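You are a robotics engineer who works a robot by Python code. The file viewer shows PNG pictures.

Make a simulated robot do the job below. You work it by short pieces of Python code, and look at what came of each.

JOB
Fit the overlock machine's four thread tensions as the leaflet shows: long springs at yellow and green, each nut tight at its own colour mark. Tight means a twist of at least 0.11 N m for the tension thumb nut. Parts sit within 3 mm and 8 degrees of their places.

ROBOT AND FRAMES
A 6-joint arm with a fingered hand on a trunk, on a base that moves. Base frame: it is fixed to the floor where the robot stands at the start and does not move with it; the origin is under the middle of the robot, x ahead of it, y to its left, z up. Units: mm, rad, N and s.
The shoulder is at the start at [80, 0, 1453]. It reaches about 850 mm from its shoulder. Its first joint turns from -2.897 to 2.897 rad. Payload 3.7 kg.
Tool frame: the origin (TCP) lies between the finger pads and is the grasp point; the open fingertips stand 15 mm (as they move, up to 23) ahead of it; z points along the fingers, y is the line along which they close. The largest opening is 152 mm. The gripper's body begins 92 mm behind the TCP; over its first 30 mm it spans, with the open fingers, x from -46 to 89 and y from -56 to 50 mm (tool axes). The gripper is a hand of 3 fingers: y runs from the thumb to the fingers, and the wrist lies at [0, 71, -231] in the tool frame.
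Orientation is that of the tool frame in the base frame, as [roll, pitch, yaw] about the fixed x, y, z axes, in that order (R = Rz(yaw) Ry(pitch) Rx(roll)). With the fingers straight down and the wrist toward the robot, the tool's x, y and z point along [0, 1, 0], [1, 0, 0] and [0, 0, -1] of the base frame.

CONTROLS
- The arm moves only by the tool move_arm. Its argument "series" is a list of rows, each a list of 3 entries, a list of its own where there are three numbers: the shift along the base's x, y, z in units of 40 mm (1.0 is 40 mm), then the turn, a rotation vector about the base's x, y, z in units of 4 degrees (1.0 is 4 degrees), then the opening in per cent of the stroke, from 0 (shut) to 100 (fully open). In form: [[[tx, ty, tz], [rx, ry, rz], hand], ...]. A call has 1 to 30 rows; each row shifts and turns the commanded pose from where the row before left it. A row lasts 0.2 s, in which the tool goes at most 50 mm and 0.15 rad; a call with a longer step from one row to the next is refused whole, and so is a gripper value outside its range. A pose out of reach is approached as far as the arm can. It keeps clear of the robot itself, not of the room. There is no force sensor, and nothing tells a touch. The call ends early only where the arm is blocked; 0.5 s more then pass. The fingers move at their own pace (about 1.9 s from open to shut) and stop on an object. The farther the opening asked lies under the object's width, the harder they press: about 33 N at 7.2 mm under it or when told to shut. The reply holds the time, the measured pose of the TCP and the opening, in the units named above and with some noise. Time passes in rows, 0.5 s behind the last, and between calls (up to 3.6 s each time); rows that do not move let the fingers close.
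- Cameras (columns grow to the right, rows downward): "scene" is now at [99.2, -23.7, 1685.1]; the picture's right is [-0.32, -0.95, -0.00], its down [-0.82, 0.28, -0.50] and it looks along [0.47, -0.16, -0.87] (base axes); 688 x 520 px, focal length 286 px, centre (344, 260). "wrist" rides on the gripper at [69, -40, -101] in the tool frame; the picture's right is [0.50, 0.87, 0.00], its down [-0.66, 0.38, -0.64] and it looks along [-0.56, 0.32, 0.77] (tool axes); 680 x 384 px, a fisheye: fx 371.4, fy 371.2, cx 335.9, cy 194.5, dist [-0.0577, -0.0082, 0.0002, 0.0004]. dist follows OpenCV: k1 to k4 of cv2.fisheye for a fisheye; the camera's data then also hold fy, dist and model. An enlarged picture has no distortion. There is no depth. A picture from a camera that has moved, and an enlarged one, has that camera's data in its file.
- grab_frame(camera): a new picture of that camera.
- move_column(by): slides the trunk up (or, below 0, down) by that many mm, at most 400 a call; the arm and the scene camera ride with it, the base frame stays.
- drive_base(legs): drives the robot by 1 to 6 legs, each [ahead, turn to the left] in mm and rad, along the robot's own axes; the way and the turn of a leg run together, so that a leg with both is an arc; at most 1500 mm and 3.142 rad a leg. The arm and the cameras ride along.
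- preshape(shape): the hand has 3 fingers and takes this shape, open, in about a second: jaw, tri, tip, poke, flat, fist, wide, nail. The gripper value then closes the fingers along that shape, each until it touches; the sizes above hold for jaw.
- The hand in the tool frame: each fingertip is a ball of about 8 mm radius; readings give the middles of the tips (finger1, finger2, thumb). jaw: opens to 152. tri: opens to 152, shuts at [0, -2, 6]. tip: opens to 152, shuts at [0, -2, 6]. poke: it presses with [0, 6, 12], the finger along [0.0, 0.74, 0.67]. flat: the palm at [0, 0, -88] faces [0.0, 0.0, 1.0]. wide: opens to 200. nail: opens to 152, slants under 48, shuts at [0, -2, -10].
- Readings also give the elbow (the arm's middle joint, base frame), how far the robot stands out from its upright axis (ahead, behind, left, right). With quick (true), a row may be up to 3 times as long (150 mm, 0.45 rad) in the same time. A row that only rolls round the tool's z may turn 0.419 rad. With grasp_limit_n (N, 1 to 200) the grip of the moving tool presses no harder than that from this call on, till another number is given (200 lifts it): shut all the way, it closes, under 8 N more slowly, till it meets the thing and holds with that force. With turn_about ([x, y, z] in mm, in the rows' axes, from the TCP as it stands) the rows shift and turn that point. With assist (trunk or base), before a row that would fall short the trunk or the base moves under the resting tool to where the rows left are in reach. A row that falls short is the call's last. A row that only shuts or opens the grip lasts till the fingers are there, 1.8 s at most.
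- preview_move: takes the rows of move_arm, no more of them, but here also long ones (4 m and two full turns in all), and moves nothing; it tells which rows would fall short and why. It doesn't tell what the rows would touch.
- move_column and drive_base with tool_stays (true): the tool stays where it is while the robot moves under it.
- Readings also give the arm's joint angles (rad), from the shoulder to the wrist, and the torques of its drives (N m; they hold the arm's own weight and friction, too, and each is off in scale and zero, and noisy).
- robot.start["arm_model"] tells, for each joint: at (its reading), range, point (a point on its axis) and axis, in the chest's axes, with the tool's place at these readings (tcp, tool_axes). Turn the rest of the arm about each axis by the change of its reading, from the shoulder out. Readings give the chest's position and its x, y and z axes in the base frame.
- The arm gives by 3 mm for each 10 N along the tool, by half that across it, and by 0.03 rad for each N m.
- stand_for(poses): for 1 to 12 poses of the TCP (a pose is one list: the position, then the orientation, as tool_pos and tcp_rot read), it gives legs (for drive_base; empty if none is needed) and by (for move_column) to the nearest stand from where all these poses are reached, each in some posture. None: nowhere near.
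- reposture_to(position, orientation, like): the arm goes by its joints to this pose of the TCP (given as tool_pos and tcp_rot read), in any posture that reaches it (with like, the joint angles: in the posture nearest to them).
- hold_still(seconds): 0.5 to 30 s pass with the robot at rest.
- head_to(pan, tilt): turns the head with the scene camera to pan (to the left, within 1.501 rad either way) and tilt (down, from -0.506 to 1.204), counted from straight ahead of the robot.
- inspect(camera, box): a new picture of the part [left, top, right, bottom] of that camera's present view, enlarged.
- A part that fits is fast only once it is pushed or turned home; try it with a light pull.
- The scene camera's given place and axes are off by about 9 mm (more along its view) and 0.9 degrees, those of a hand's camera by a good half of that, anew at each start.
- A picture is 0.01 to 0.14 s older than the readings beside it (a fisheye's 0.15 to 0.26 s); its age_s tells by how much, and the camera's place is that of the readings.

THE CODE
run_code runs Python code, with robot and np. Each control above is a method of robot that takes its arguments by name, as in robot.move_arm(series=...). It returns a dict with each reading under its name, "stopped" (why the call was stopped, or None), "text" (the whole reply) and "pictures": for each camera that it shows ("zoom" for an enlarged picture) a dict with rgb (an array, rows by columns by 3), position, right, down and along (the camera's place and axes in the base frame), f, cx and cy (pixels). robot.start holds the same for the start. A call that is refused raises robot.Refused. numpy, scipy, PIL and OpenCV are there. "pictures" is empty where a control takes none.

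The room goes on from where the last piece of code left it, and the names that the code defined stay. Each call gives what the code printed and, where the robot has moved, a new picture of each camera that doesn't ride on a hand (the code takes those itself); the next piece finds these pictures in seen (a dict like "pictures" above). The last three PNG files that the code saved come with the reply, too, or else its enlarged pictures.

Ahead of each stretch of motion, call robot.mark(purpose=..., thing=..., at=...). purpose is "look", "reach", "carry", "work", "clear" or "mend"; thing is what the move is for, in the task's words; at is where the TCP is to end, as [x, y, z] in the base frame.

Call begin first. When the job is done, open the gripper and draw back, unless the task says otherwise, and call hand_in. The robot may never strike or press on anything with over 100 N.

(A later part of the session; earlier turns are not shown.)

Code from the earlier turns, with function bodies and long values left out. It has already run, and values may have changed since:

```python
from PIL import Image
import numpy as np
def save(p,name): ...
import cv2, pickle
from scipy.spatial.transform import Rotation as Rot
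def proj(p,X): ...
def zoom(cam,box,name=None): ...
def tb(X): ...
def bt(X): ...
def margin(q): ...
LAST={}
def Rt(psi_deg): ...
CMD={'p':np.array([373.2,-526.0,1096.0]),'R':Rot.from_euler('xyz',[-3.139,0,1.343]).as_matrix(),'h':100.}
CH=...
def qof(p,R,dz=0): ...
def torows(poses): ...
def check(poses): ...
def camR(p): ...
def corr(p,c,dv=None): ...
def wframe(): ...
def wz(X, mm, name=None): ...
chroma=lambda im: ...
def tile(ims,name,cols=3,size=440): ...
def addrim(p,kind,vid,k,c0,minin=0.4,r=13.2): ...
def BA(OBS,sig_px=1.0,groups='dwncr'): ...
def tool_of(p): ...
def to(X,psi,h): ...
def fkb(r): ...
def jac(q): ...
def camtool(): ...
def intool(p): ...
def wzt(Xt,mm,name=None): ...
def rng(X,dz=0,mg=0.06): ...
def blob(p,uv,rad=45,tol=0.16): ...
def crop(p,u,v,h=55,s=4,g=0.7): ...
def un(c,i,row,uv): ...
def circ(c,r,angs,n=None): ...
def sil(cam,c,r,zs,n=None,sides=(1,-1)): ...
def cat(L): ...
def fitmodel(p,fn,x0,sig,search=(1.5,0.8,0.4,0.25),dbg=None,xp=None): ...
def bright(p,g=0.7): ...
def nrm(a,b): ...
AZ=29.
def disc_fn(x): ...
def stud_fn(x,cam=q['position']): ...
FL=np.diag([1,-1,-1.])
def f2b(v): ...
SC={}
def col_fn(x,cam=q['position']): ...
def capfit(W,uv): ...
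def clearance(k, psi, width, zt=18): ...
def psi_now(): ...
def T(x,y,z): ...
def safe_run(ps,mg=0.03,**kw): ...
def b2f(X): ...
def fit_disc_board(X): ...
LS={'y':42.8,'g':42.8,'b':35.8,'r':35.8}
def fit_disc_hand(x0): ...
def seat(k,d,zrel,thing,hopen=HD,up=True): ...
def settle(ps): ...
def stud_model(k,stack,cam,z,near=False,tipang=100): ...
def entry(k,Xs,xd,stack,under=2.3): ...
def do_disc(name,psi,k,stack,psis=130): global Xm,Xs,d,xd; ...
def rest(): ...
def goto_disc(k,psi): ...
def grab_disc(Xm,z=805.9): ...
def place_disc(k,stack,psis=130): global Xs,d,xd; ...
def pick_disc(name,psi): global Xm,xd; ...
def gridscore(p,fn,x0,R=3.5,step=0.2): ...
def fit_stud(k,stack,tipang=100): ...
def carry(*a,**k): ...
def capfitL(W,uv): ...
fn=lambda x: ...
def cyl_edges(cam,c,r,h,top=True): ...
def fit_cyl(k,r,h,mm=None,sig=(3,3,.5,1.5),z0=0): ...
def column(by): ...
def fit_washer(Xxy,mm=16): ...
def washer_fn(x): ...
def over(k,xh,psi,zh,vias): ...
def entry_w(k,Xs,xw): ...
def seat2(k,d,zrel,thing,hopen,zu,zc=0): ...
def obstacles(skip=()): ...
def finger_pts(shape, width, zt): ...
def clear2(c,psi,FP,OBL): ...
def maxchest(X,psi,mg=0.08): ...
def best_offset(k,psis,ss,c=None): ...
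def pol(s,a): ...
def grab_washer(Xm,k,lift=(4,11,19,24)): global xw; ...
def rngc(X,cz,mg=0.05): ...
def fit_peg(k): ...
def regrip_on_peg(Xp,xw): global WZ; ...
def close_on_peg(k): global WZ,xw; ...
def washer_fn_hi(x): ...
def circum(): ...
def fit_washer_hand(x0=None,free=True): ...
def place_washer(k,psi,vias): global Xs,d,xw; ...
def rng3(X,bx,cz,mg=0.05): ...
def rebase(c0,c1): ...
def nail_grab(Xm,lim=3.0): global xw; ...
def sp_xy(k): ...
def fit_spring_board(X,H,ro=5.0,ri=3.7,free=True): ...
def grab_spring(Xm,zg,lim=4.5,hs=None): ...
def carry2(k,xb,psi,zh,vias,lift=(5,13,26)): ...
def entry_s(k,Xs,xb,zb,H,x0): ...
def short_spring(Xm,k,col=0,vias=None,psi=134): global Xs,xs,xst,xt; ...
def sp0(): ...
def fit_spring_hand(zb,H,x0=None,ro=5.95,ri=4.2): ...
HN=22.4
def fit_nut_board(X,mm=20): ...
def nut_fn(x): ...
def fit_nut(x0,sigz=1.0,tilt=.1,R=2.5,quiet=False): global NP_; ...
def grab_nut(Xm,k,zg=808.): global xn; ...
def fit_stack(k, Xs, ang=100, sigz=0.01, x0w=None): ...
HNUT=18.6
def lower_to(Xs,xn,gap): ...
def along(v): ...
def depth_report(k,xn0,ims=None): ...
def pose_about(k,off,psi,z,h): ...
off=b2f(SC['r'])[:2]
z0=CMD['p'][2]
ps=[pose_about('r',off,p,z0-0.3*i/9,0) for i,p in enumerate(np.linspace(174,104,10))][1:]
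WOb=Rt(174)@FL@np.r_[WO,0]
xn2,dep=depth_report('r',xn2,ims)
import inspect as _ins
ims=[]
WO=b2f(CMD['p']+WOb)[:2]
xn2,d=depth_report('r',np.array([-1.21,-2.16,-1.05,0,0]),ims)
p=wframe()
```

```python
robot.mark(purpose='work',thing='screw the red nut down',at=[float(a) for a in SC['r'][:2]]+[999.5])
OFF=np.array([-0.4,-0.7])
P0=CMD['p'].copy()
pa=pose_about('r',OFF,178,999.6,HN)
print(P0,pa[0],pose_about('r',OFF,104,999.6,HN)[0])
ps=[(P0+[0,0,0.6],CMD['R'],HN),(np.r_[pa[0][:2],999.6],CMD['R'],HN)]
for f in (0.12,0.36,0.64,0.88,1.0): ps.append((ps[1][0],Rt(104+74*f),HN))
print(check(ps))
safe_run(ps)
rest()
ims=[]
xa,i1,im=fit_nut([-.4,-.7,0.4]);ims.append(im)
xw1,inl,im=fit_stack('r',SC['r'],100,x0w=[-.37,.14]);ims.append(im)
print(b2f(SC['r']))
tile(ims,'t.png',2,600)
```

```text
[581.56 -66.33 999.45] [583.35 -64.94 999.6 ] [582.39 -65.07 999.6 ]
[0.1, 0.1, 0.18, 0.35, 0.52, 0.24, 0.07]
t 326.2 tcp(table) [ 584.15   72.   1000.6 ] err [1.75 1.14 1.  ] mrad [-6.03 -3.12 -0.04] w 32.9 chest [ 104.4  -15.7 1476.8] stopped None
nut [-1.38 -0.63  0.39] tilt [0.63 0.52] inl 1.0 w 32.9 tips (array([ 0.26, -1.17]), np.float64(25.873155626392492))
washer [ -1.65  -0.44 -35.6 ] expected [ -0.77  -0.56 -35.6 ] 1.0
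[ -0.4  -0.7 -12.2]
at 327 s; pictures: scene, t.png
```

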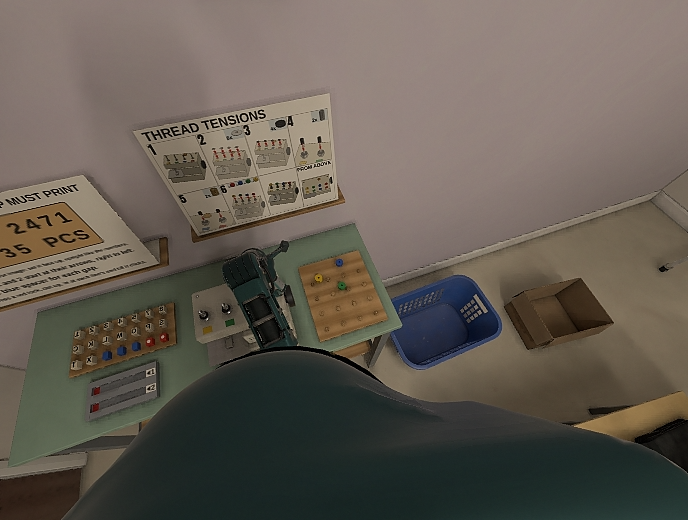

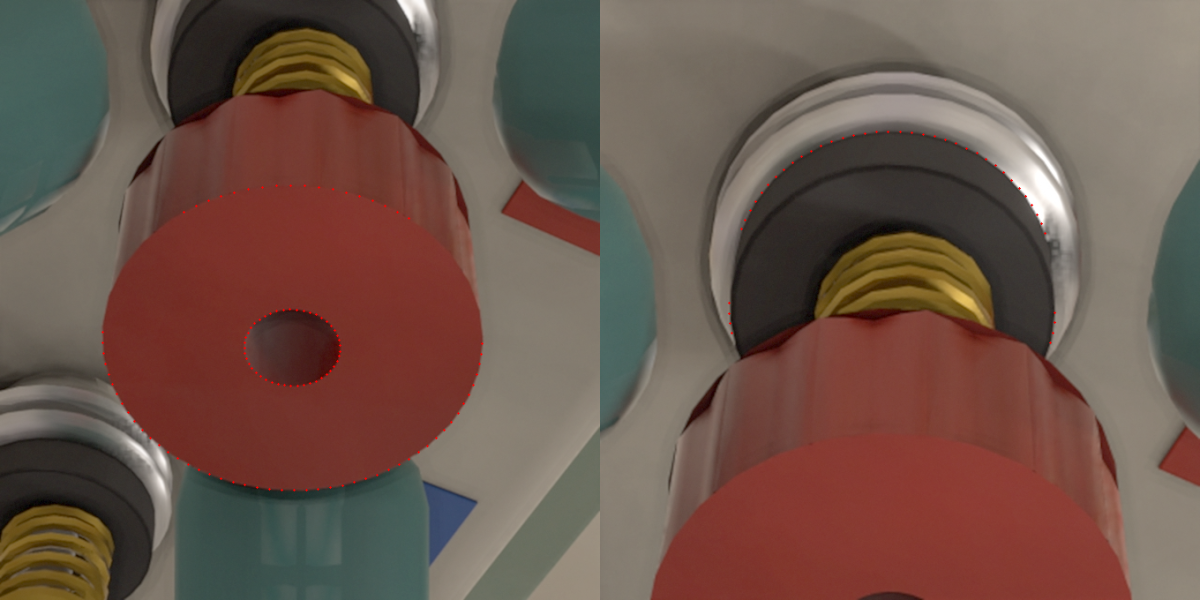

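```python
def unwrap(x,p,a0=-62,a1=62,z0=1.0,z1=20,r=13.2):
    q=intool(p);A=np.arange(a1,a0-.01,-.25);Z=np.arange(z1,z0,-.1)
    AA,ZZ=np.meshgrid(np.radians(AZ+A),Z)
    X=np.stack([x[0]+r*np.cos(AA),x[1]+r*np.sin(AA),x[2]-ZZ],-1).reshape(-1,3)
    u=proj(q,X).reshape(len(Z),len(A),2).astype(np.float32)
    return cv2.remap(np.asarray(p['rgb']),u[...,0],u[...,1],cv2.INTER_LINEAR),A,Z
def nutpic(x):
    return wzt((np.array(x[:3])-[0,0,8])*[1,-1,-1],21)
HIST=[]
pN=nutpic(xa);U,A_,Z_=unwrap(xa,pN);HIST.append((psi_now(),xa.copy(),xw1.copy(),U,CMD['p'].copy()))
def rolls(p,a,b,h,n,z1=None,ease=True):
    w=np.ones(n)
    if ease: w[0]=w[-1]=0.5
    f=np.cumsum(w)/w.sum();z1=p[2] if z1 is None else z1
    return [(np.r_[p[:2],p[2]+(z1-p[2])*x],Rt(a+(b-a)*x),h) for x in f]
Pg=CMD['p']+f2b([xa[0]-OFF[0],xa[1]-OFF[1],0]);print(Pg)
Pd=Pg-[0,0,0.8]
ps=[(Pg,Rt(178),HN),(Pg,Rt(178),0),(Pd,Rt(178),0)]+rolls(Pd,178,100,0,7)
r=safe_run(ps,grasp_limit_n=10);print(r['fingertips'],r['joint torques'])
ims=[]
WO2=b2f(CMD['p']+WOb)[:2]
xb_,i1,im=fit_nut([-.4,-.7,0.4]);ims.append(im)
xw2,inl,im=fit_stack('r',SC['r'],60,x0w=WO2);ims.append(im)
pN=nutpic(xb_);U2,_,_=unwrap(xb_,pN)
tile(ims,'t.png',2,600)
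Image.fromarray(np.clip(np.vstack([U,U2]).astype(float)*2,0,255).astype(np.uint8)).resize((1000,760)).save('u.png')
```

```text
[583.67 -64.02 999.6 ]
t 329.6 tcp(table) [ 582.78   73.43 1000.1 ] err [0.43 1.92 1.3 ] mrad [-2.41  3.15 -6.87] w 20.2 chest [ 102.6  -14.1 1476.5] stopped None
[[15.6, 9.3, 6.3], [-16.2, 9.9, 6.0], [0.3, -18.4, 5.6]] [1.77, 12.22, 1.98, 5.92, -1.03, 0.57, 0.53]
nut [-0.37 -0.54  1.05] tilt [0.45 0.48] inl 0.99 w 20.2 tips (array([-0.48, -0.11]), np.float64(18.522198651242558))
washer [ -0.39  -0.82 -34.8 ] expected [  0.49   0.51 -34.8 ] 1.0
at 330 s; pictures: scene, t.png, u.png
```

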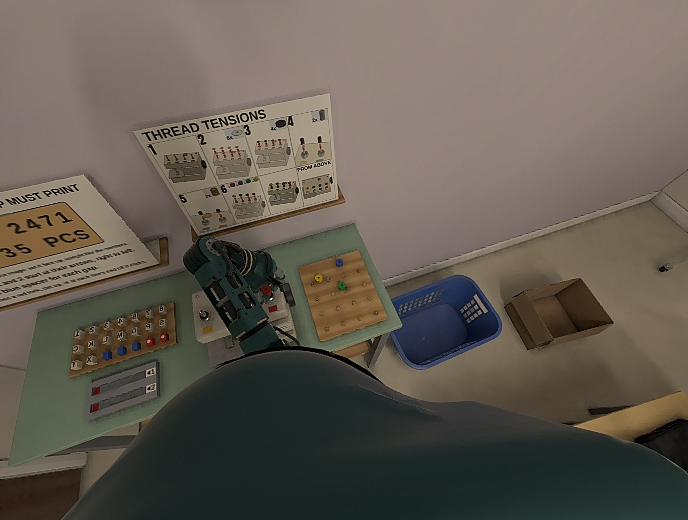

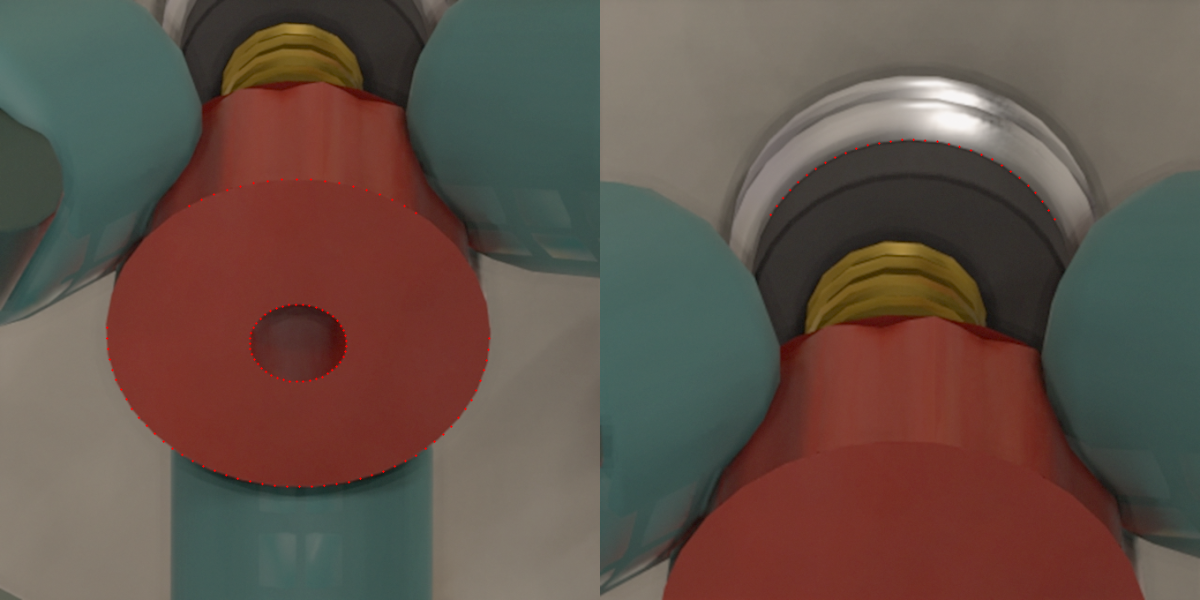

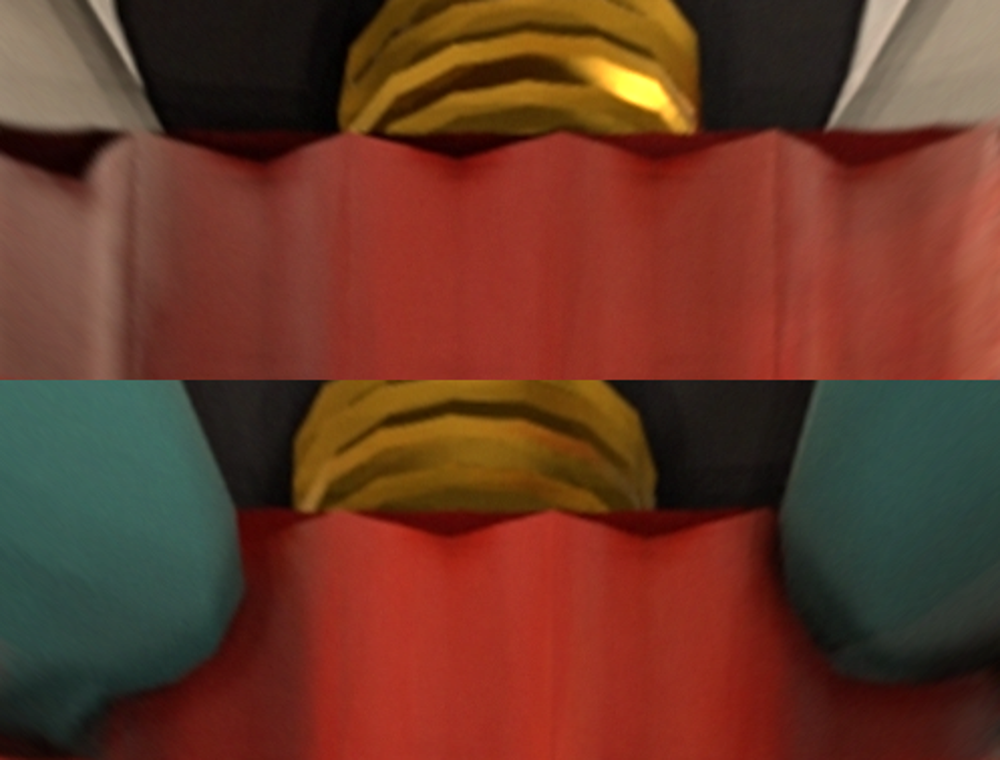

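```python
ps=[(Pd+[0,0,.4],Rt(100),HN)]+rolls(Pg,100,178,HN,5)
safe_run(ps);rest()
ims=[]
xa2,i1,im=fit_nut([-.4,-.7,0.4]);ims.append(im)
xw3,inl,im=fit_stack('r',SC['r'],100,x0w=[-.37,.14]);ims.append(im)
print(along(xw1[:2]-xa[:2]),along(xw3[:2]-xa2[:2]),xa[2]-xw1[2],xa2[2]-xw3[2])
pN=nutpic(xa2);U3,_,_=unwrap(xa2,pN);HIST.append((psi_now(),xa2.copy(),xw3.copy(),U3,CMD['p'].copy()))
tile(ims,'t.png',2,600)
Image.fromarray(np.clip(np.vstack([U,U3]).astype(float)*2,0,255).astype(np.uint8)).resize((1000,760)).save('u.png')
```

```text
t 332.0 tcp(table) [ 583.47   73.59 1000.4 ] err [1.13 1.92 0.8 ] mrad [-5.06 -3.39  3.96] w 34.0 chest [ 105.6  -15.9 1476.2] stopped None
nut [-0.25 -0.55  0.36] tilt [0.51 0.54] inl 1.0 w 34.0 tips (array([ 0.4 , -0.34]), np.float64(25.56982906793832))
washer [ -0.56  -0.48 -35.6 ] expected [  0.21  -0.63 -35.6 ] 1.0
(np.float64(-0.1424854263852408), np.float64(0.3025205646090331)) (np.float64(-0.23516590491084652), np.float64(0.20690682991192602)) 35.99233425578142 35.960103886501926
at 333 s; pictures: scene, t.png, u.png
```

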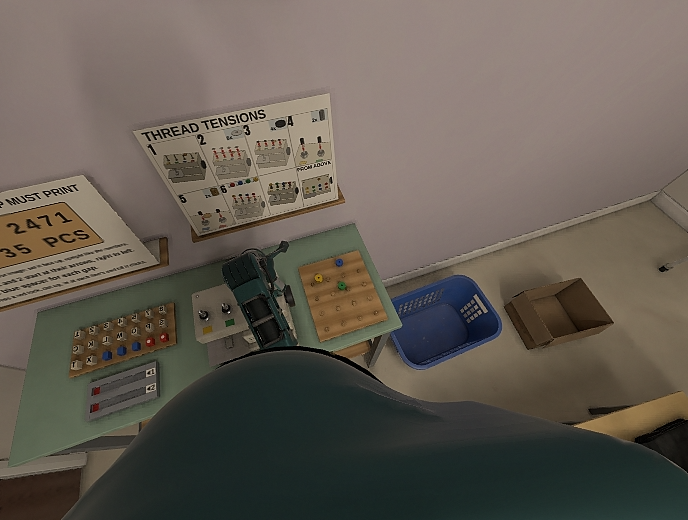

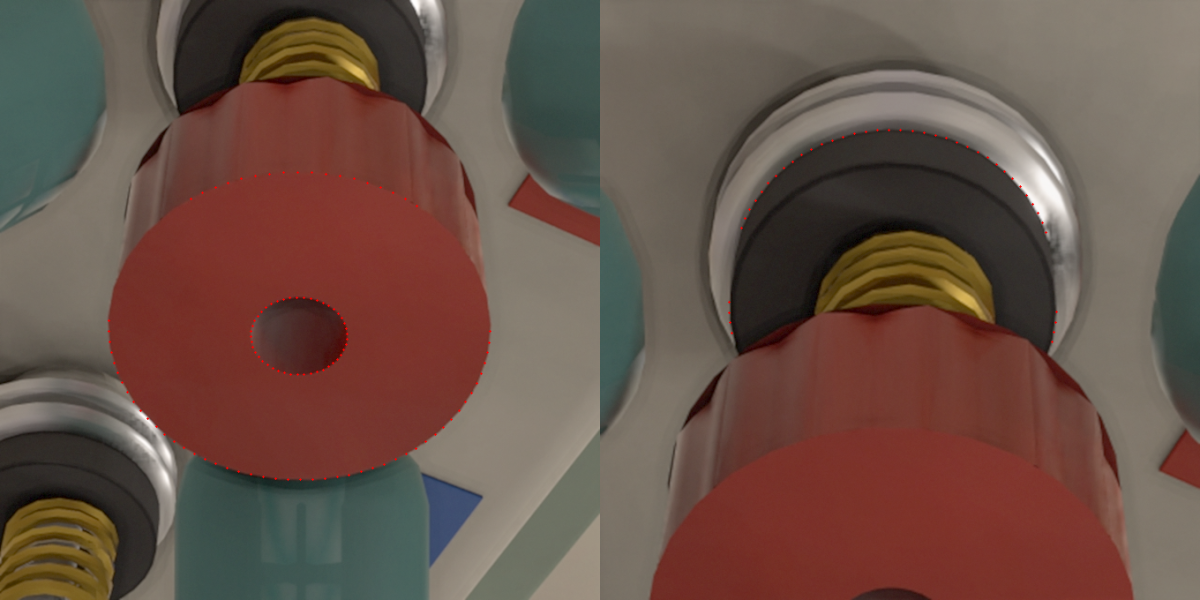

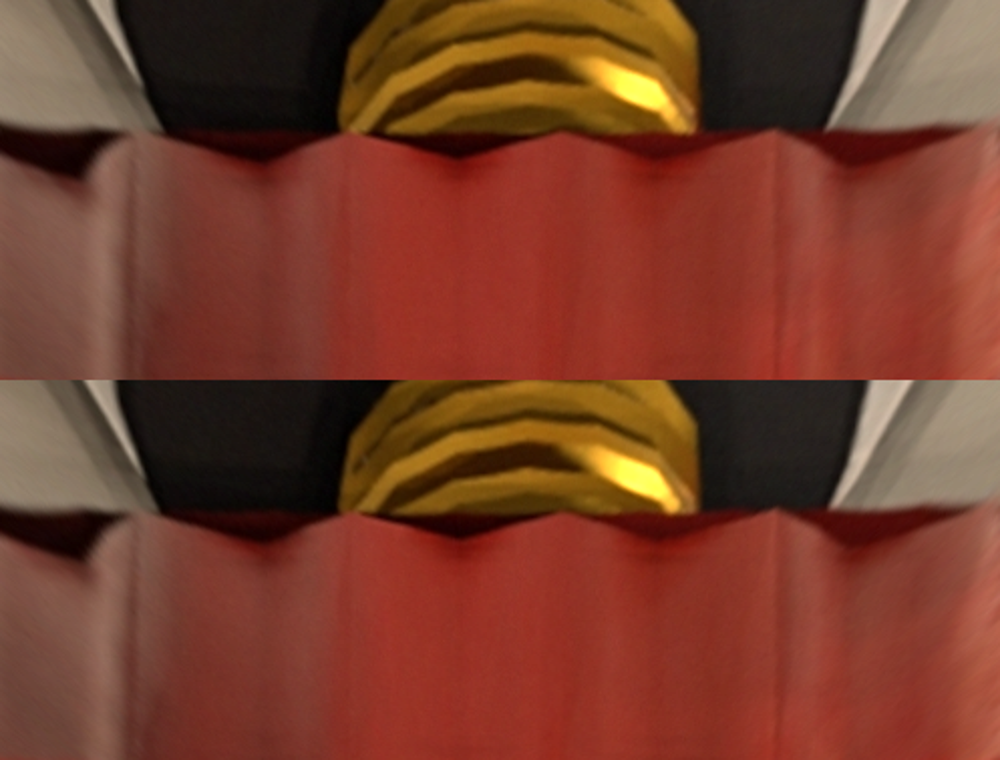

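```python
def Rtt(psi,tau): return Rt(psi)@Rot.from_euler('x',-np.radians(tau)).as_matrix()
print(Rtt(90,17)@np.array([0,71,-231]))
def rngs(k,bx,tau,dz=0,by=0,mg=0.05,z=None):
    X=tb(SC[k]);X=np.array([X[0]-bx,X[1]-by,(X[2]+10) if z is None else z])
    A=np.arange(-180,380,4);Q=[qof(bt(X),Rtt(a,tau),dz) for a in A]
    ok=[margin(q)>mg for q in Q];best=(0,0,0);s=None
    for i,a in enumerate(A):
        if ok[i] and s is not None and abs(Q[i][6]-Q[i-1][6])>1: s=None
        if ok[i]:
            if s is None: s=a
            if a-s>best[0] and s<180<a+30: best=(a-s,s,a)
        else: s=None
    return tuple(int(b) for b in best)
for tau in (0,6,12,17):
    for bx in (0,-50,-100,-150,-200):
        print(tau,bx,[rngs(k,bx,tau) for k in 'ry'])
```

```text
[  0.08   0.35 241.66]
0 0 [(76, 100, 176), (88, 112, 200)]
0 -50 [(84, 92, 176), (116, 80, 196)]
0 -100 [(116, 60, 176), (76, 120, 196)]
0 -150 [(72, 104, 176), (40, 156, 196)]
0 -200 [(32, 144, 176), (0, 0, 0)]
6 0 [(76, 100, 176), (88, 112, 200)]
6 -50 [(88, 88, 176), (104, 92, 196)]
6 -100 [(108, 68, 176), (84, 112, 196)]
6 -150 [(76, 100, 176), (24, 172, 196)]
6 -200 [(0, 0, 0), (0, 0, 0)]
12 0 [(76, 100, 176), (88, 112, 200)]
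12 -50 [(88, 88, 176), (104, 92, 196)]
12 -100 [(108, 68, 176), (100, 96, 196)]
12 -150 [(84, 92, 176), (0, 0, 0)]
12 -200 [(0, 0, 0), (0, 0, 0)]
17 0 [(76, 100, 176), (92, 108, 200)]
17 -50 [(92, 84, 176), (108, 88, 196)]
17 -100 [(112, 64, 176), (336, -140, 196)]
17 -150 [(336, -160, 176), (0, 0, 0)]
17 -200 [(0, 0, 0), (0, 0, 0)]
at 333 s; pictures: none, as the robot has not moved
```

```python
a=zoom('scene',[305,252,355,298],'a.png')
b=zoom('scene',[225,165,345,228],'b.png')
import glob,os
print(sorted([(round(os.path.getmtime(f)),f) for f in glob.glob('*.png')])[-40:])
```

```text
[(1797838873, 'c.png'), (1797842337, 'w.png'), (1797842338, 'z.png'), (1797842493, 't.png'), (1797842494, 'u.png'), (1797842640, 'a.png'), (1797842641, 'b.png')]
at 333 s; pictures: a.png, b.png
```

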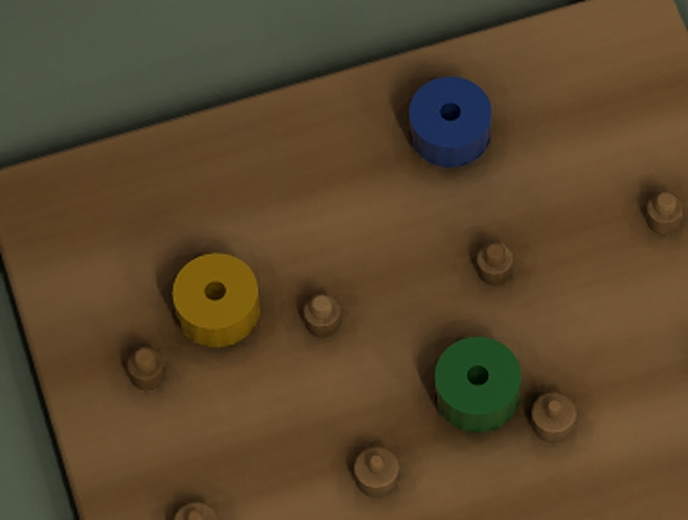

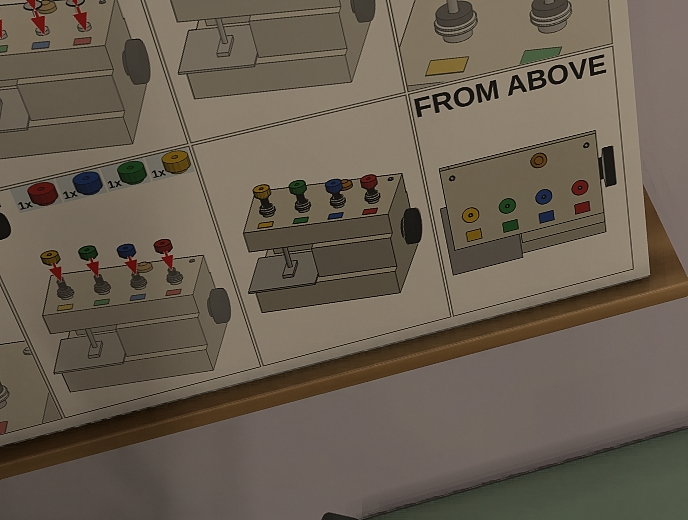

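```python
a=zoom('scene',[298,250,390,340],'a.png')
b=zoom('scene',[264,190,296,210],'b.png')
c=zoom('scene',[226,184,262,204],'c.png')
print(sp_xy('nr') if 'nr' in str(globals().get('SP',{})) else None)
```

```text
None
at 333 s; pictures: a.png, b.png, c.png
```

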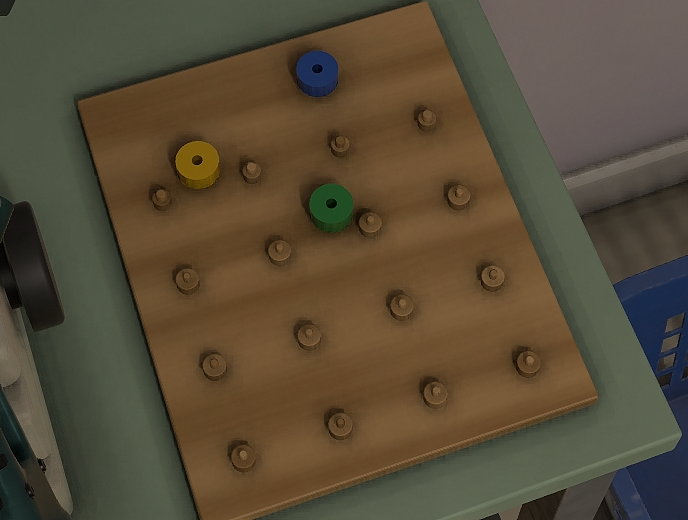

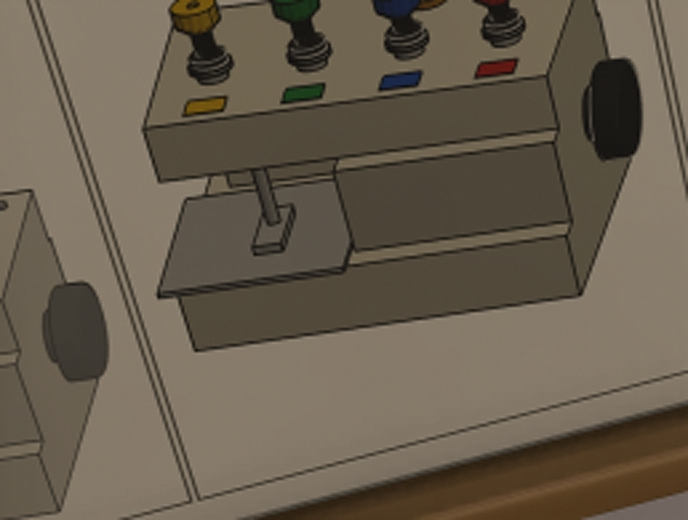

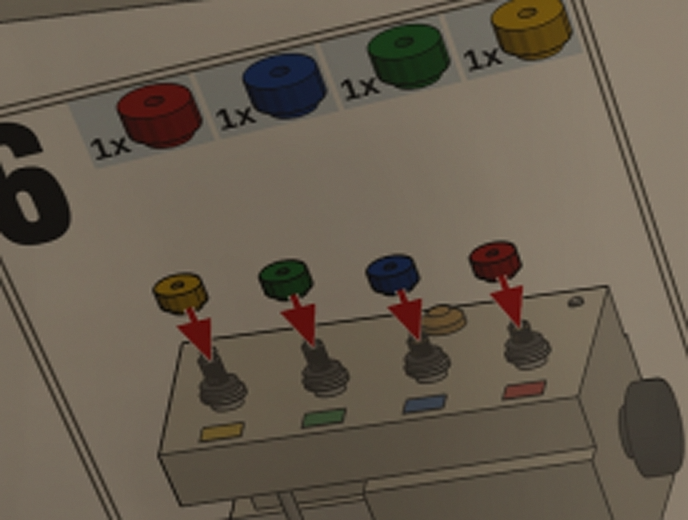

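```python
def cycle(P,a,b,dz=0.22,n=6,m=5,press=0.5):
    Pd=P-[0,0,press];Pe=Pd-[0,0,dz];Pn=P-[0,0,dz]
    return [(P,Rt(a),0)]+rolls(Pd,a,b,0,n,z1=Pe[2])+[(Pe,Rt(b),HN)]+rolls(Pe,b,a,HN,m,z1=Pn[2]),Pn
def meas(k,x0,name='t.png',pic=True):
    xa,i1,im=fit_nut(x0,quiet=True)
    z=SC[k][2]-CMD['p'][2]-(LS[k]-12.4)
    p=wzt(np.array([xa[0],-xa[1],-z]),17);q=intool(p);im2=bright(p,.6)
    fn=lambda x:cat([circ(x[:3]-[0,0,5.1],11,AZ+np.arange(-70,71,4)),circ(x[:3]-[0,0,.3],11,AZ+np.r_[np.arange(-100,-84,4),np.arange(86,101,4)])])
    xw,i2=fitmodel(q,fn,gridscore(q,fn,np.r_[xa[0]-.3,xa[1]+.1,z],R=1.6),[3,3,.01],search=(.8,.4,.25),dbg=im2)
    a,c=along(xw[:2]-xa[:2])
    # height of the nut top over the washer top, by the line of sight
    H=(xa[2]-z)+a/0.585*0+0
    cam=intool(p)['position'];d=np.array([np.cos(np.radians(AZ)),np.sin(np.radians(AZ))])
    sn=(cam[:2]@d-xa[:2]@d)/(cam[2]-xa[2])
    Hs=(xa[2]-z)+a/sn
    dep=LS[k]-12.4+HNUT-Hs
    pN=nutpic(xa);U,_,_=unwrap(xa,pN)
    print('nut',xa[:3].round(2),'tilt',(xa[3:]*57.3).round(1),'inl',round(i1,2),round(i2,2),'along %.2f across %.2f depth %.2f'%(a,c,dep))
    if pic: tile([im,im2],name,2,500)
    return xa,dep,U
_=meas('r',xa2)
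P=CMD['p'].copy();ps=[]
for i in range(2):
    c,P=cycle(P,178,100);ps+=c
safe_run(ps);rest()
xa3,d3,U4=meas('r',xa2)
Image.fromarray(np.clip(np.vstack([U3,U4]).astype(float)*2,0,255).astype(np.uint8)).resize((1000,760)).save('u.png')
```

```text
nut [-0.32 -0.57  0.24] tilt [0.5 0.5] inl 1.0 1.0 along -0.17 across 0.19 depth 6.38
t 341.0 tcp(table) [ 584.49   73.62 1000.4 ] err [2.13 1.72 1.24] mrad [-6.91  1.26  2.96] w 33.3 chest [ 105.8  -15.8 1476.2] stopped None
nut [-0.32 -1.39 -0.34] tilt [0.6 0.1] inl 0.96 0.89 along 0.15 across 0.44 depth 6.98
at 342 s; pictures: scene, t.png, u.png
```

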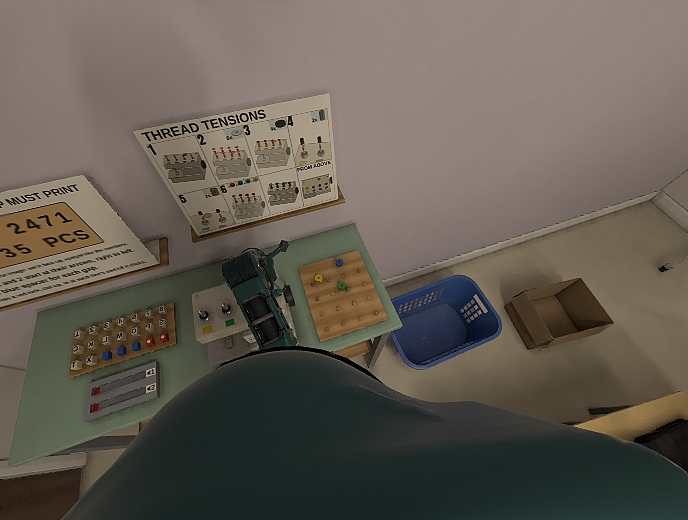

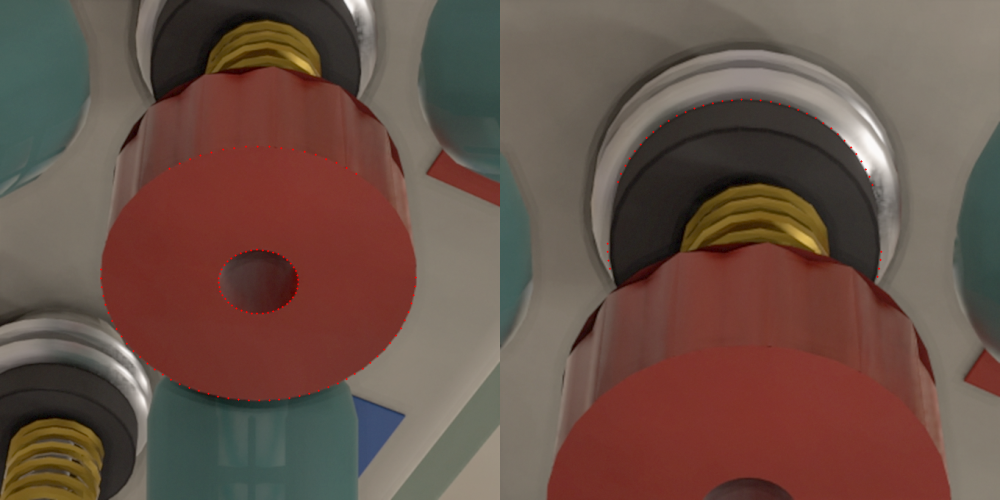

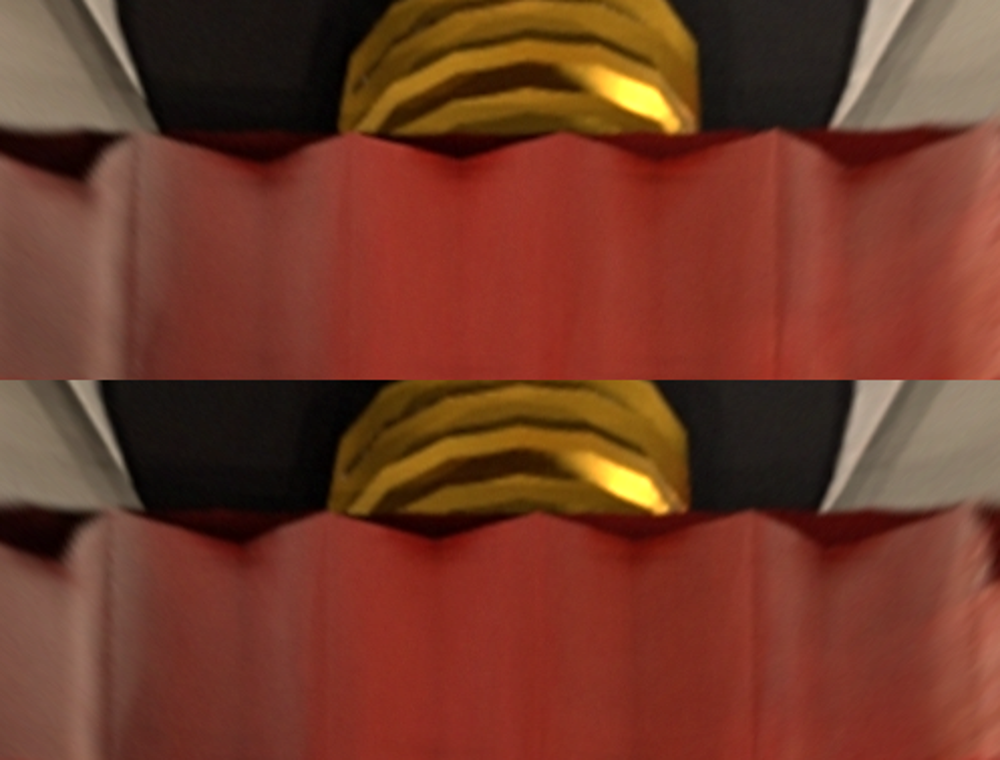

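```python
for i in range(3): xa3,d3,U4=meas('r',xa3,pic=False)
def coilshift(Ua,Ub):
    a=cv2.cvtColor(np.ascontiguousarray(Ua[2:58,190:330]),cv2.COLOR_RGB2GRAY).astype(np.float32);b=cv2.cvtColor(np.ascontiguousarray(Ub[:80,170:350]),cv2.COLOR_RGB2GRAY).astype(np.float32)
    b=np.pad(b,((15,0),(0,0)),mode='edge')
    m=cv2.matchTemplate(b,a,cv2.TM_CCOEFF_NORMED);j,i=np.unravel_index(m.argmax(),m.shape)
    y=m[j-1:j+2,i];return (j-17+0.5*(y[0]-y[2])/(y[0]-2*y[1]+y[2]))*0.1,(i-20)*.25,m.max()
print(coilshift(U,U3),coilshift(U3,U4),coilshift(U,U4))
Image.fromarray(np.clip(np.vstack([U,U3,U4]).astype(float)*2,0,255).astype(np.uint8)).resize((1000,1140)).save('u.png')
```

```text
nut [-0.32 -1.39 -0.35] tilt [0.6 0.1] inl 0.96 0.91 along 0.16 across 0.44 depth 6.98
nut [-0.32 -1.39 -0.35] tilt [0.6 0.1] inl 0.96 0.91 along 0.15 across 0.44 depth 6.98
nut [-0.32 -1.39 -0.35] tilt [0.6 0.1] inl 0.96 0.89 along 0.16 across 0.43 depth 6.98
(np.float64(0.39745758399367337), np.float64(0.0), np.float32(0.9942672)) (np.float64(0.32415616363286975), np.float64(-1.25), np.float32(0.99250853)) (np.float64(0.726711431145668), np.float64(-1.25), np.float32(0.9859462))
at 342 s; pictures: u.png
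```

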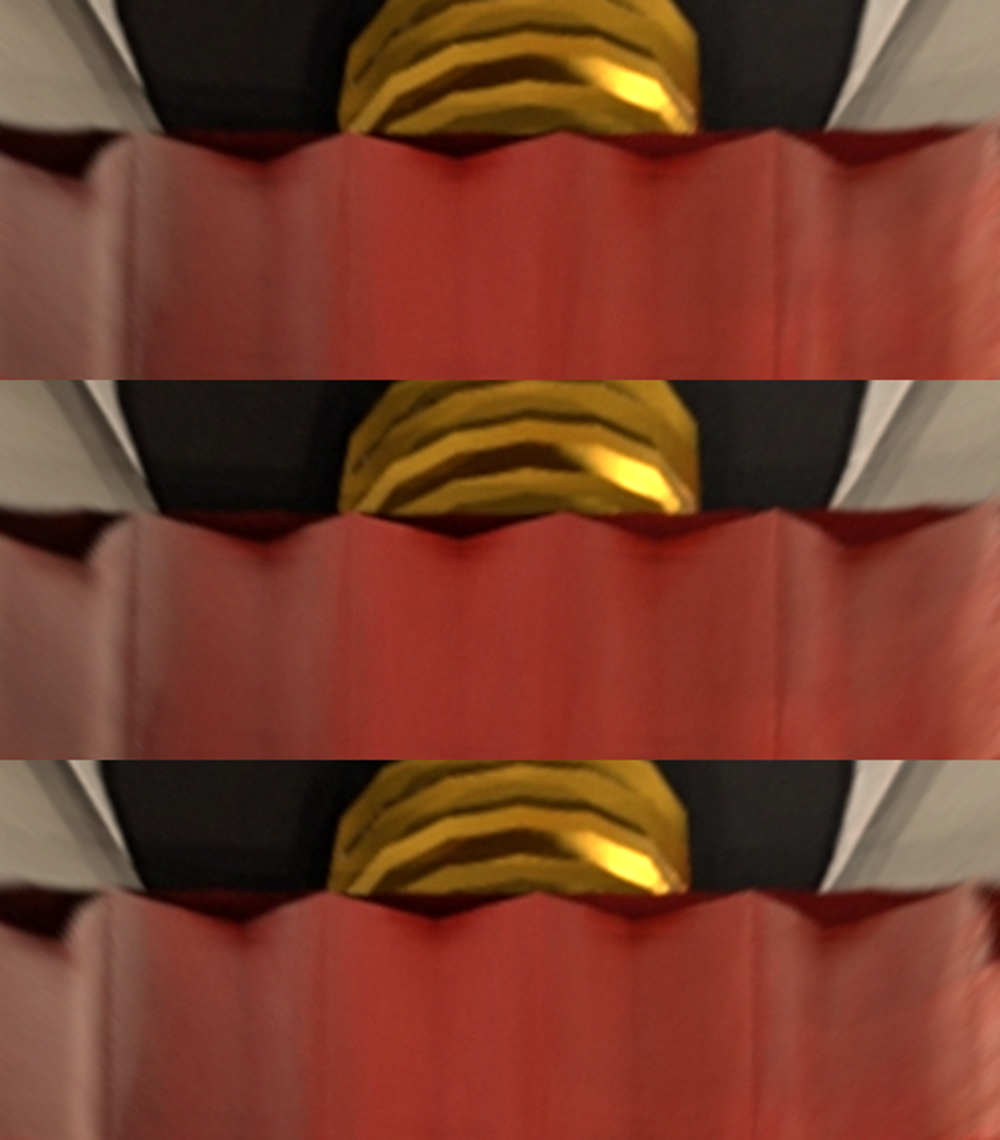

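```python
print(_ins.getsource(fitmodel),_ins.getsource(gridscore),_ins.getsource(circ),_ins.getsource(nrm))
xa3,i1,im=fit_nut(xa3)
cv2.imwrite('t.png',cv2.resize(np.asarray(im),None,fx=1.6,fy=1.6)[...,::-1])
```

```text
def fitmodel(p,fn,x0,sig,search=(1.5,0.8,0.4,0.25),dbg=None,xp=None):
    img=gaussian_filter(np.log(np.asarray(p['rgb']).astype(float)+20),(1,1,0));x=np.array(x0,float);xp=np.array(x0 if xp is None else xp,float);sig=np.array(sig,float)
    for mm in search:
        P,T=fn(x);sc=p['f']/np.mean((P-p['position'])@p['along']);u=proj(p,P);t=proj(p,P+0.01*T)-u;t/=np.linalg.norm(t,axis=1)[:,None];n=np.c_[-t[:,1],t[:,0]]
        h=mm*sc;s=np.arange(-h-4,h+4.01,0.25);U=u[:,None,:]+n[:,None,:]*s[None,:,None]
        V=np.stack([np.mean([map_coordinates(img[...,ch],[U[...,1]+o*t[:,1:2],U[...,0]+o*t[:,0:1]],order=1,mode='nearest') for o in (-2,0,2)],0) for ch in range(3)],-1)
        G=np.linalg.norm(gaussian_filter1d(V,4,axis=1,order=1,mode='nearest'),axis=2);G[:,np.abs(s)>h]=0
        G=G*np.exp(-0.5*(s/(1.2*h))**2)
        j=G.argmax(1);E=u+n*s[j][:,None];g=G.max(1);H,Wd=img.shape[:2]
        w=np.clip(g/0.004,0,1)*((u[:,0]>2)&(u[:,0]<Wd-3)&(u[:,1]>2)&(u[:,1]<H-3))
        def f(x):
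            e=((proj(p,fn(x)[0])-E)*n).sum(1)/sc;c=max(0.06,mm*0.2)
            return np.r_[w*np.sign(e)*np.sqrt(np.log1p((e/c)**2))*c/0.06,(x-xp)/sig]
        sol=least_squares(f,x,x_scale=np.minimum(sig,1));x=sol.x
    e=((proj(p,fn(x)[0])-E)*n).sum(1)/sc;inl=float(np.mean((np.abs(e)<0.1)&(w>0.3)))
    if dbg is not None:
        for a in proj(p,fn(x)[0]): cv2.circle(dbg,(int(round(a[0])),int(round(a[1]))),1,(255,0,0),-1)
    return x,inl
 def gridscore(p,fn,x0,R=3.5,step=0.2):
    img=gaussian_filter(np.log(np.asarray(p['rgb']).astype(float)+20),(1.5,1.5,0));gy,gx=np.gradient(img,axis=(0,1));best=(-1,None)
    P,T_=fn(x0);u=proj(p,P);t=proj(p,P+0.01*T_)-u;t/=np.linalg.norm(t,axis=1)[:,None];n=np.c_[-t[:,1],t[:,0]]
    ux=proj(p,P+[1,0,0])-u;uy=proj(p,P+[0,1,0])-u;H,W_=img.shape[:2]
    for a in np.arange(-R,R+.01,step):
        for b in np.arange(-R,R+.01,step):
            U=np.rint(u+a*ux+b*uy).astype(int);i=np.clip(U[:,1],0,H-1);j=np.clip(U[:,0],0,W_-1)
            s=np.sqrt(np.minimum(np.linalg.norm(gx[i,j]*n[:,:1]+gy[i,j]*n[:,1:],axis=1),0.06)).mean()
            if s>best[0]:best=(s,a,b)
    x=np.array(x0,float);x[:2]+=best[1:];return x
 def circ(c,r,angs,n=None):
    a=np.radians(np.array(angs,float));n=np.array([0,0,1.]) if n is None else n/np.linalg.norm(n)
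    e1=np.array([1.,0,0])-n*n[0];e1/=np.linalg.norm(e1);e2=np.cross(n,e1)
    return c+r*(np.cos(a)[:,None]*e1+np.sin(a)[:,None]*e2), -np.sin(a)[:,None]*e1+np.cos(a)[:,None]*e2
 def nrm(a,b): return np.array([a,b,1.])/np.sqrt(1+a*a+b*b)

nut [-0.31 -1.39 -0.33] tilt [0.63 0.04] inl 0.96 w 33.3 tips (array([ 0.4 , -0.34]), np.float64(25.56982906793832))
at 342 s; pictures: t.png
```

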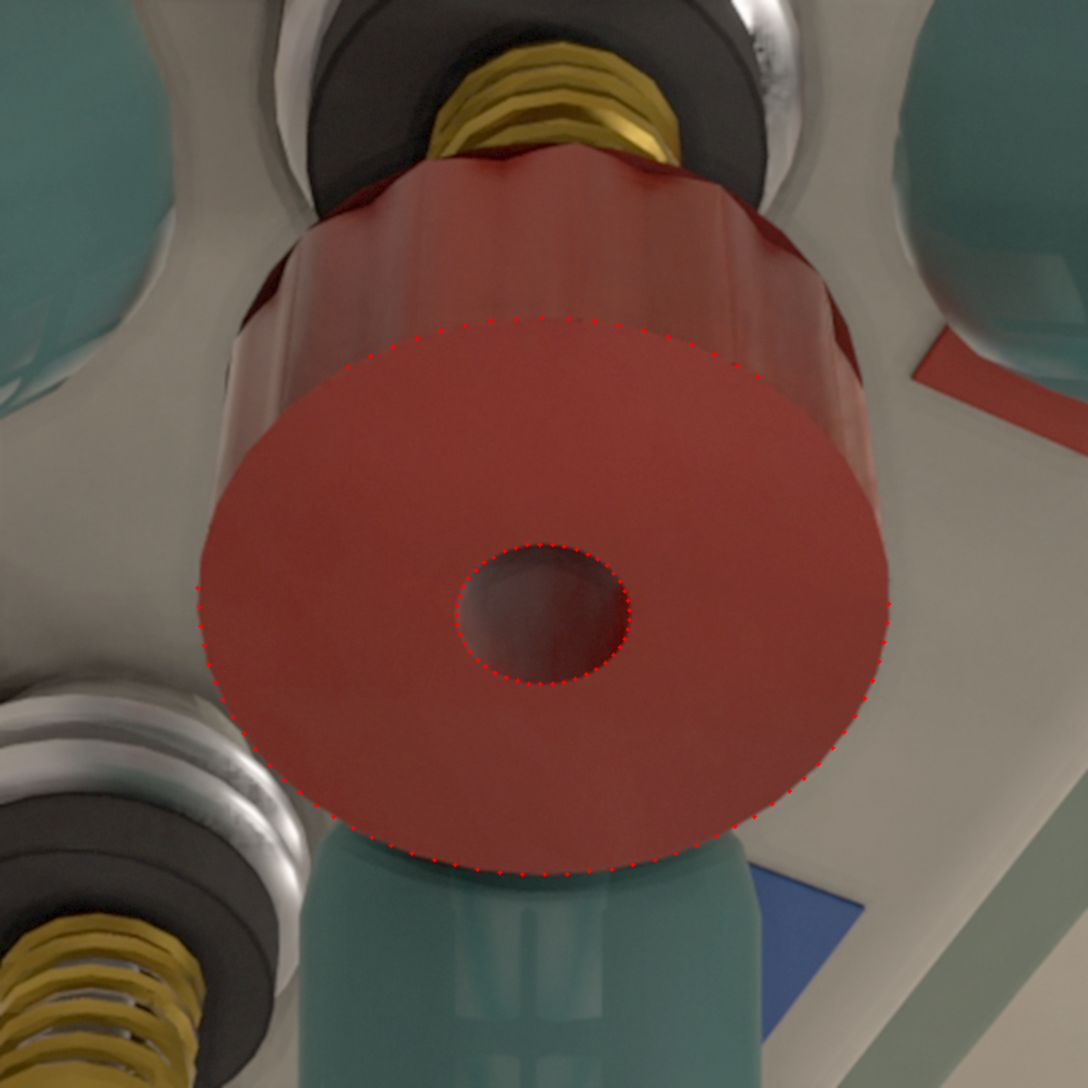

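```python
def rng4(X,bx,by=0,dz=0,mg=0.05):
    X=np.array(X,float)-[bx,by,0];A=np.arange(0,216,2);ok=[]
    for a in A:
        q=qof(bt(X),Rt(a),dz);ok.append(margin(q)>mg and q[6]<0)
    j=np.where(ok)[0]
    if len(j)==0: return None
    e=j[-1];s=e
    while s>0 and ok[s-1]: s-=1
    return int(A[s]),int(A[e])
for bx in (0,-50,-60,-70,-80,-90,-100):
    out=[]
    for k in 'rbgy':
        X=tb(SC[k]);out.append((rng4(X+[0,0,6],bx),rng4(X+[0,0,13],bx)))
    print(bx,out)
for bx in (0,-60,-80):
    for k in ('nb','ng','ny'):
        X=tb(np.r_[sp_xy(k)[:2],808])
        print(bx,k,X.round(),[(cz,rng4(X,bx,0,cz-CH['p'][2],0.08)) for cz in (1450,1400,1350,1300,1250,1200,1150)])
```

```text
0 [((98, 178), (100, 178)), ((106, 186), (108, 186)), ((110, 194), (112, 194)), ((112, 202), (114, 202))]
-50 [((88, 178), (90, 178)), ((92, 186), (94, 184)), ((94, 192), (98, 192)), ((80, 198), (86, 198))]
-60 [((84, 178), (88, 178)), ((88, 184), (92, 184)), ((90, 192), (94, 192)), ((90, 198), (86, 198))]
-70 [((82, 178), (84, 178)), ((84, 184), (88, 184)), ((78, 192), (86, 192)), ((98, 198), (94, 198))]
-80 [((76, 178), (80, 176)), ((76, 184), (82, 184)), ((78, 192), (76, 190)), ((104, 198), (102, 198))]
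-90 [((68, 178), (74, 176)), ((66, 184), (62, 184)), ((88, 190), (84, 190)), ((112, 198), (110, 196))]
-100 [((60, 176), (56, 176)), ((76, 184), (72, 184)), ((96, 190), (92, 190)), ((118, 196), (116, 196))]
0 nb [ 712. -178.  808.] [(1450, None), (1400, None), (1350, (112, 152)), (1300, (88, 150)), (1250, (72, 148)), (1200, (58, 148)), (1150, (66, 146))]
0 ng [ 619. -157.  808.] [(1450, (96, 152)), (1400, (60, 150)), (1350, (28, 148)), (1300, (56, 148)), (1250, (72, 146)), (1200, (84, 144)), (1150, (100, 142))]
0 ny [672. -88. 808.] [(1450, (138, 162)), (1400, (96, 160)), (1350, (68, 158)), (1300, (44, 158)), (1250, (72, 156)), (1200, (86, 154)), (1150, (100, 152))]
-60 nb [ 712. -178.  808.] [(1450, None), (1400, None), (1350, None), (1300, None), (1250, (124, 152)), (1200, (106, 150)), (1150, (96, 150))]
-60 ng [ 619. -157.  808.] [(1450, None), (1400, (110, 154)), (1350, (82, 152)), (1300, (58, 150)), (1250, (48, 148)), (1200, (70, 148)), (1150, (84, 146))]
-60 ny [672. -88. 808.] [(1450, None), (1400, None), (1350, (120, 160)), (1300, (96, 160)), (1250, (78, 158)), (1200, (64, 156)), (1150, (78, 156))]
-80 nb [ 712. -178.  808.] [(1450, None), (1400, None), (1350, None), (1300, None), (1250, None), (1200, (126, 152)), (1150, (114, 150))]
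-80 ng [ 619. -157.  808.] [(1450, None), (1400, (132, 154)), (1350, (98, 152)), (1300, (76, 152)), (1250, (58, 150)), (1200, (62, 148)), (1150, (78, 148))]
-80 ny [672. -88. 808.] [(1450, None), (1400, None), (1350, (142, 162)), (1300, (112, 160)), (1250, (94, 158)), (1200, (82, 158)), (1150, (72, 156))]
at 342 s; pictures: none, as the robot has not moved
```

```python
def phase(U,lim=38.6):
    g=np.log(U.astype(float).sum(2)+30)
    b=g[(Z_<13.2)&(Z_>12.6)].mean(0)-g[(Z_<11.5)&(Z_>10.5)].mean(0)
    m=np.abs(A_)<=lim;a=np.radians(A_[m]);M=np.c_[np.cos(14*a),np.sin(14*a),np.ones(m.sum()),a,a*a]
    s=np.linalg.lstsq(M,b[m],rcond=None)[0];res=b[m]-M@s
    return np.degrees(np.arctan2(s[1],s[0]))/14,np.hypot(s[0],s[1]),res.std()
for u_ in (U,U2,U3,U4): print(np.round(phase(u_),2),np.round(phase(u_,26),2))
P=CMD['p'].copy()
c,_=cycle(P,180,98)
c=[(P,Rt(180),HN)]+c
print(check(c))
print(robot.preview_move(series=torows(c))['text'])
```

```text
[-7.57  0.33  0.2 ] [-8.11  0.43  0.18]
[-6.94  0.29  0.13] [-6.2   0.35  0.09]
[-7.77  0.32  0.2 ] [-8.29  0.43  0.18]
[-4.57  0.33  0.21] [-5.26  0.38  0.2 ]
[0.03, 0.03, 0.19, 0.48, 0.42, 0.27, 0.12, 0.04, 0.04, 0.14, 0.33, 0.5, 0.23, 0.03]
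every row is in reach
fingertips at the last pose, as now bent (base frame): [[567.0, -81.0, 995.0], [577.0, -38.0, 994.0], [609.0, -68.0, 995.0]]
at 342 s; pictures: scene
```

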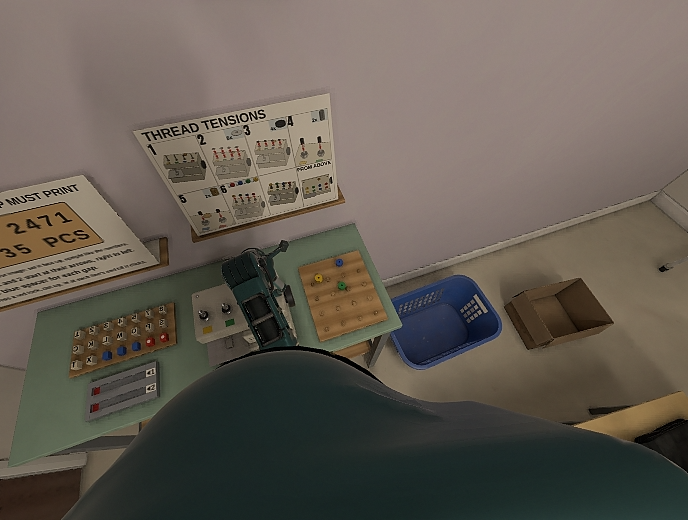

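```python
LOG={k:[] for k in 'rbgy'}
def state(k,x0=None):
    xa,dep,Uu=meas(k,[-.4,-.7,-0.3] if x0 is None else x0,pic=True)
    ph=phase(Uu)[0];w=(ph+psi_now())%(360/14)
    LOG[k].append((LAST['time_s'],dep,w,xa.copy(),Uu));return xa,dep,w
def dphase(k): return (LOG[k][-2][2]-LOG[k][-1][2]+180/14)%(360/14)-180/14
def screw(k,a,b,n,dz=0.27):
    xa=LOG[k][-1][3]
    P=CMD['p']+f2b([np.clip(0.5*(xa[0]-OFF[0]),-.8,.8),np.clip(0.5*(xa[1]-OFF[1]),-.8,.8),0]);P[2]=SC[k][2]-LOG[k][-1][1]+HNUT-0.3
    ps=[]
    for i in range(n):
        c,P=cycle(P,a,b,dz);ps+=c
    safe_run(ps,mg=0.02,verbose=False)
    xa,dep,w=state(k)
    print('t',LAST['time_s'],'sank %.2f'%(dep-LOG[k][-2][1]),'flutes moved %.1f'%dphase(k),'(free would be %.1f)'%((n*(a-b-2)+180/14)%(360/14)-180/14))
state('r')
for i in range(2): screw('r',180,98,2)
```

```text
nut [-0.38 -1.41 -0.46] tilt [0.6 0.1] inl 0.96 0.91 along 0.21 across 0.43 depth 7.02
nut [ 0.35 -0.25  0.88] tilt [0.4 0.2] inl 1.0 1.0 along 0.01 across 0.32 depth 6.96
t 350.0 sank -0.06 flutes moved 1.0 (free would be 5.7)
nut [-0.48 -0.25 -0.26] tilt [0.6 0.3] inl 1.0 0.93 along 0.17 across 0.40 depth 7.83
t 358.6 sank 0.88 flutes moved 6.2 (free would be 5.7)
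at 359 s; pictures: scene, t.png
```

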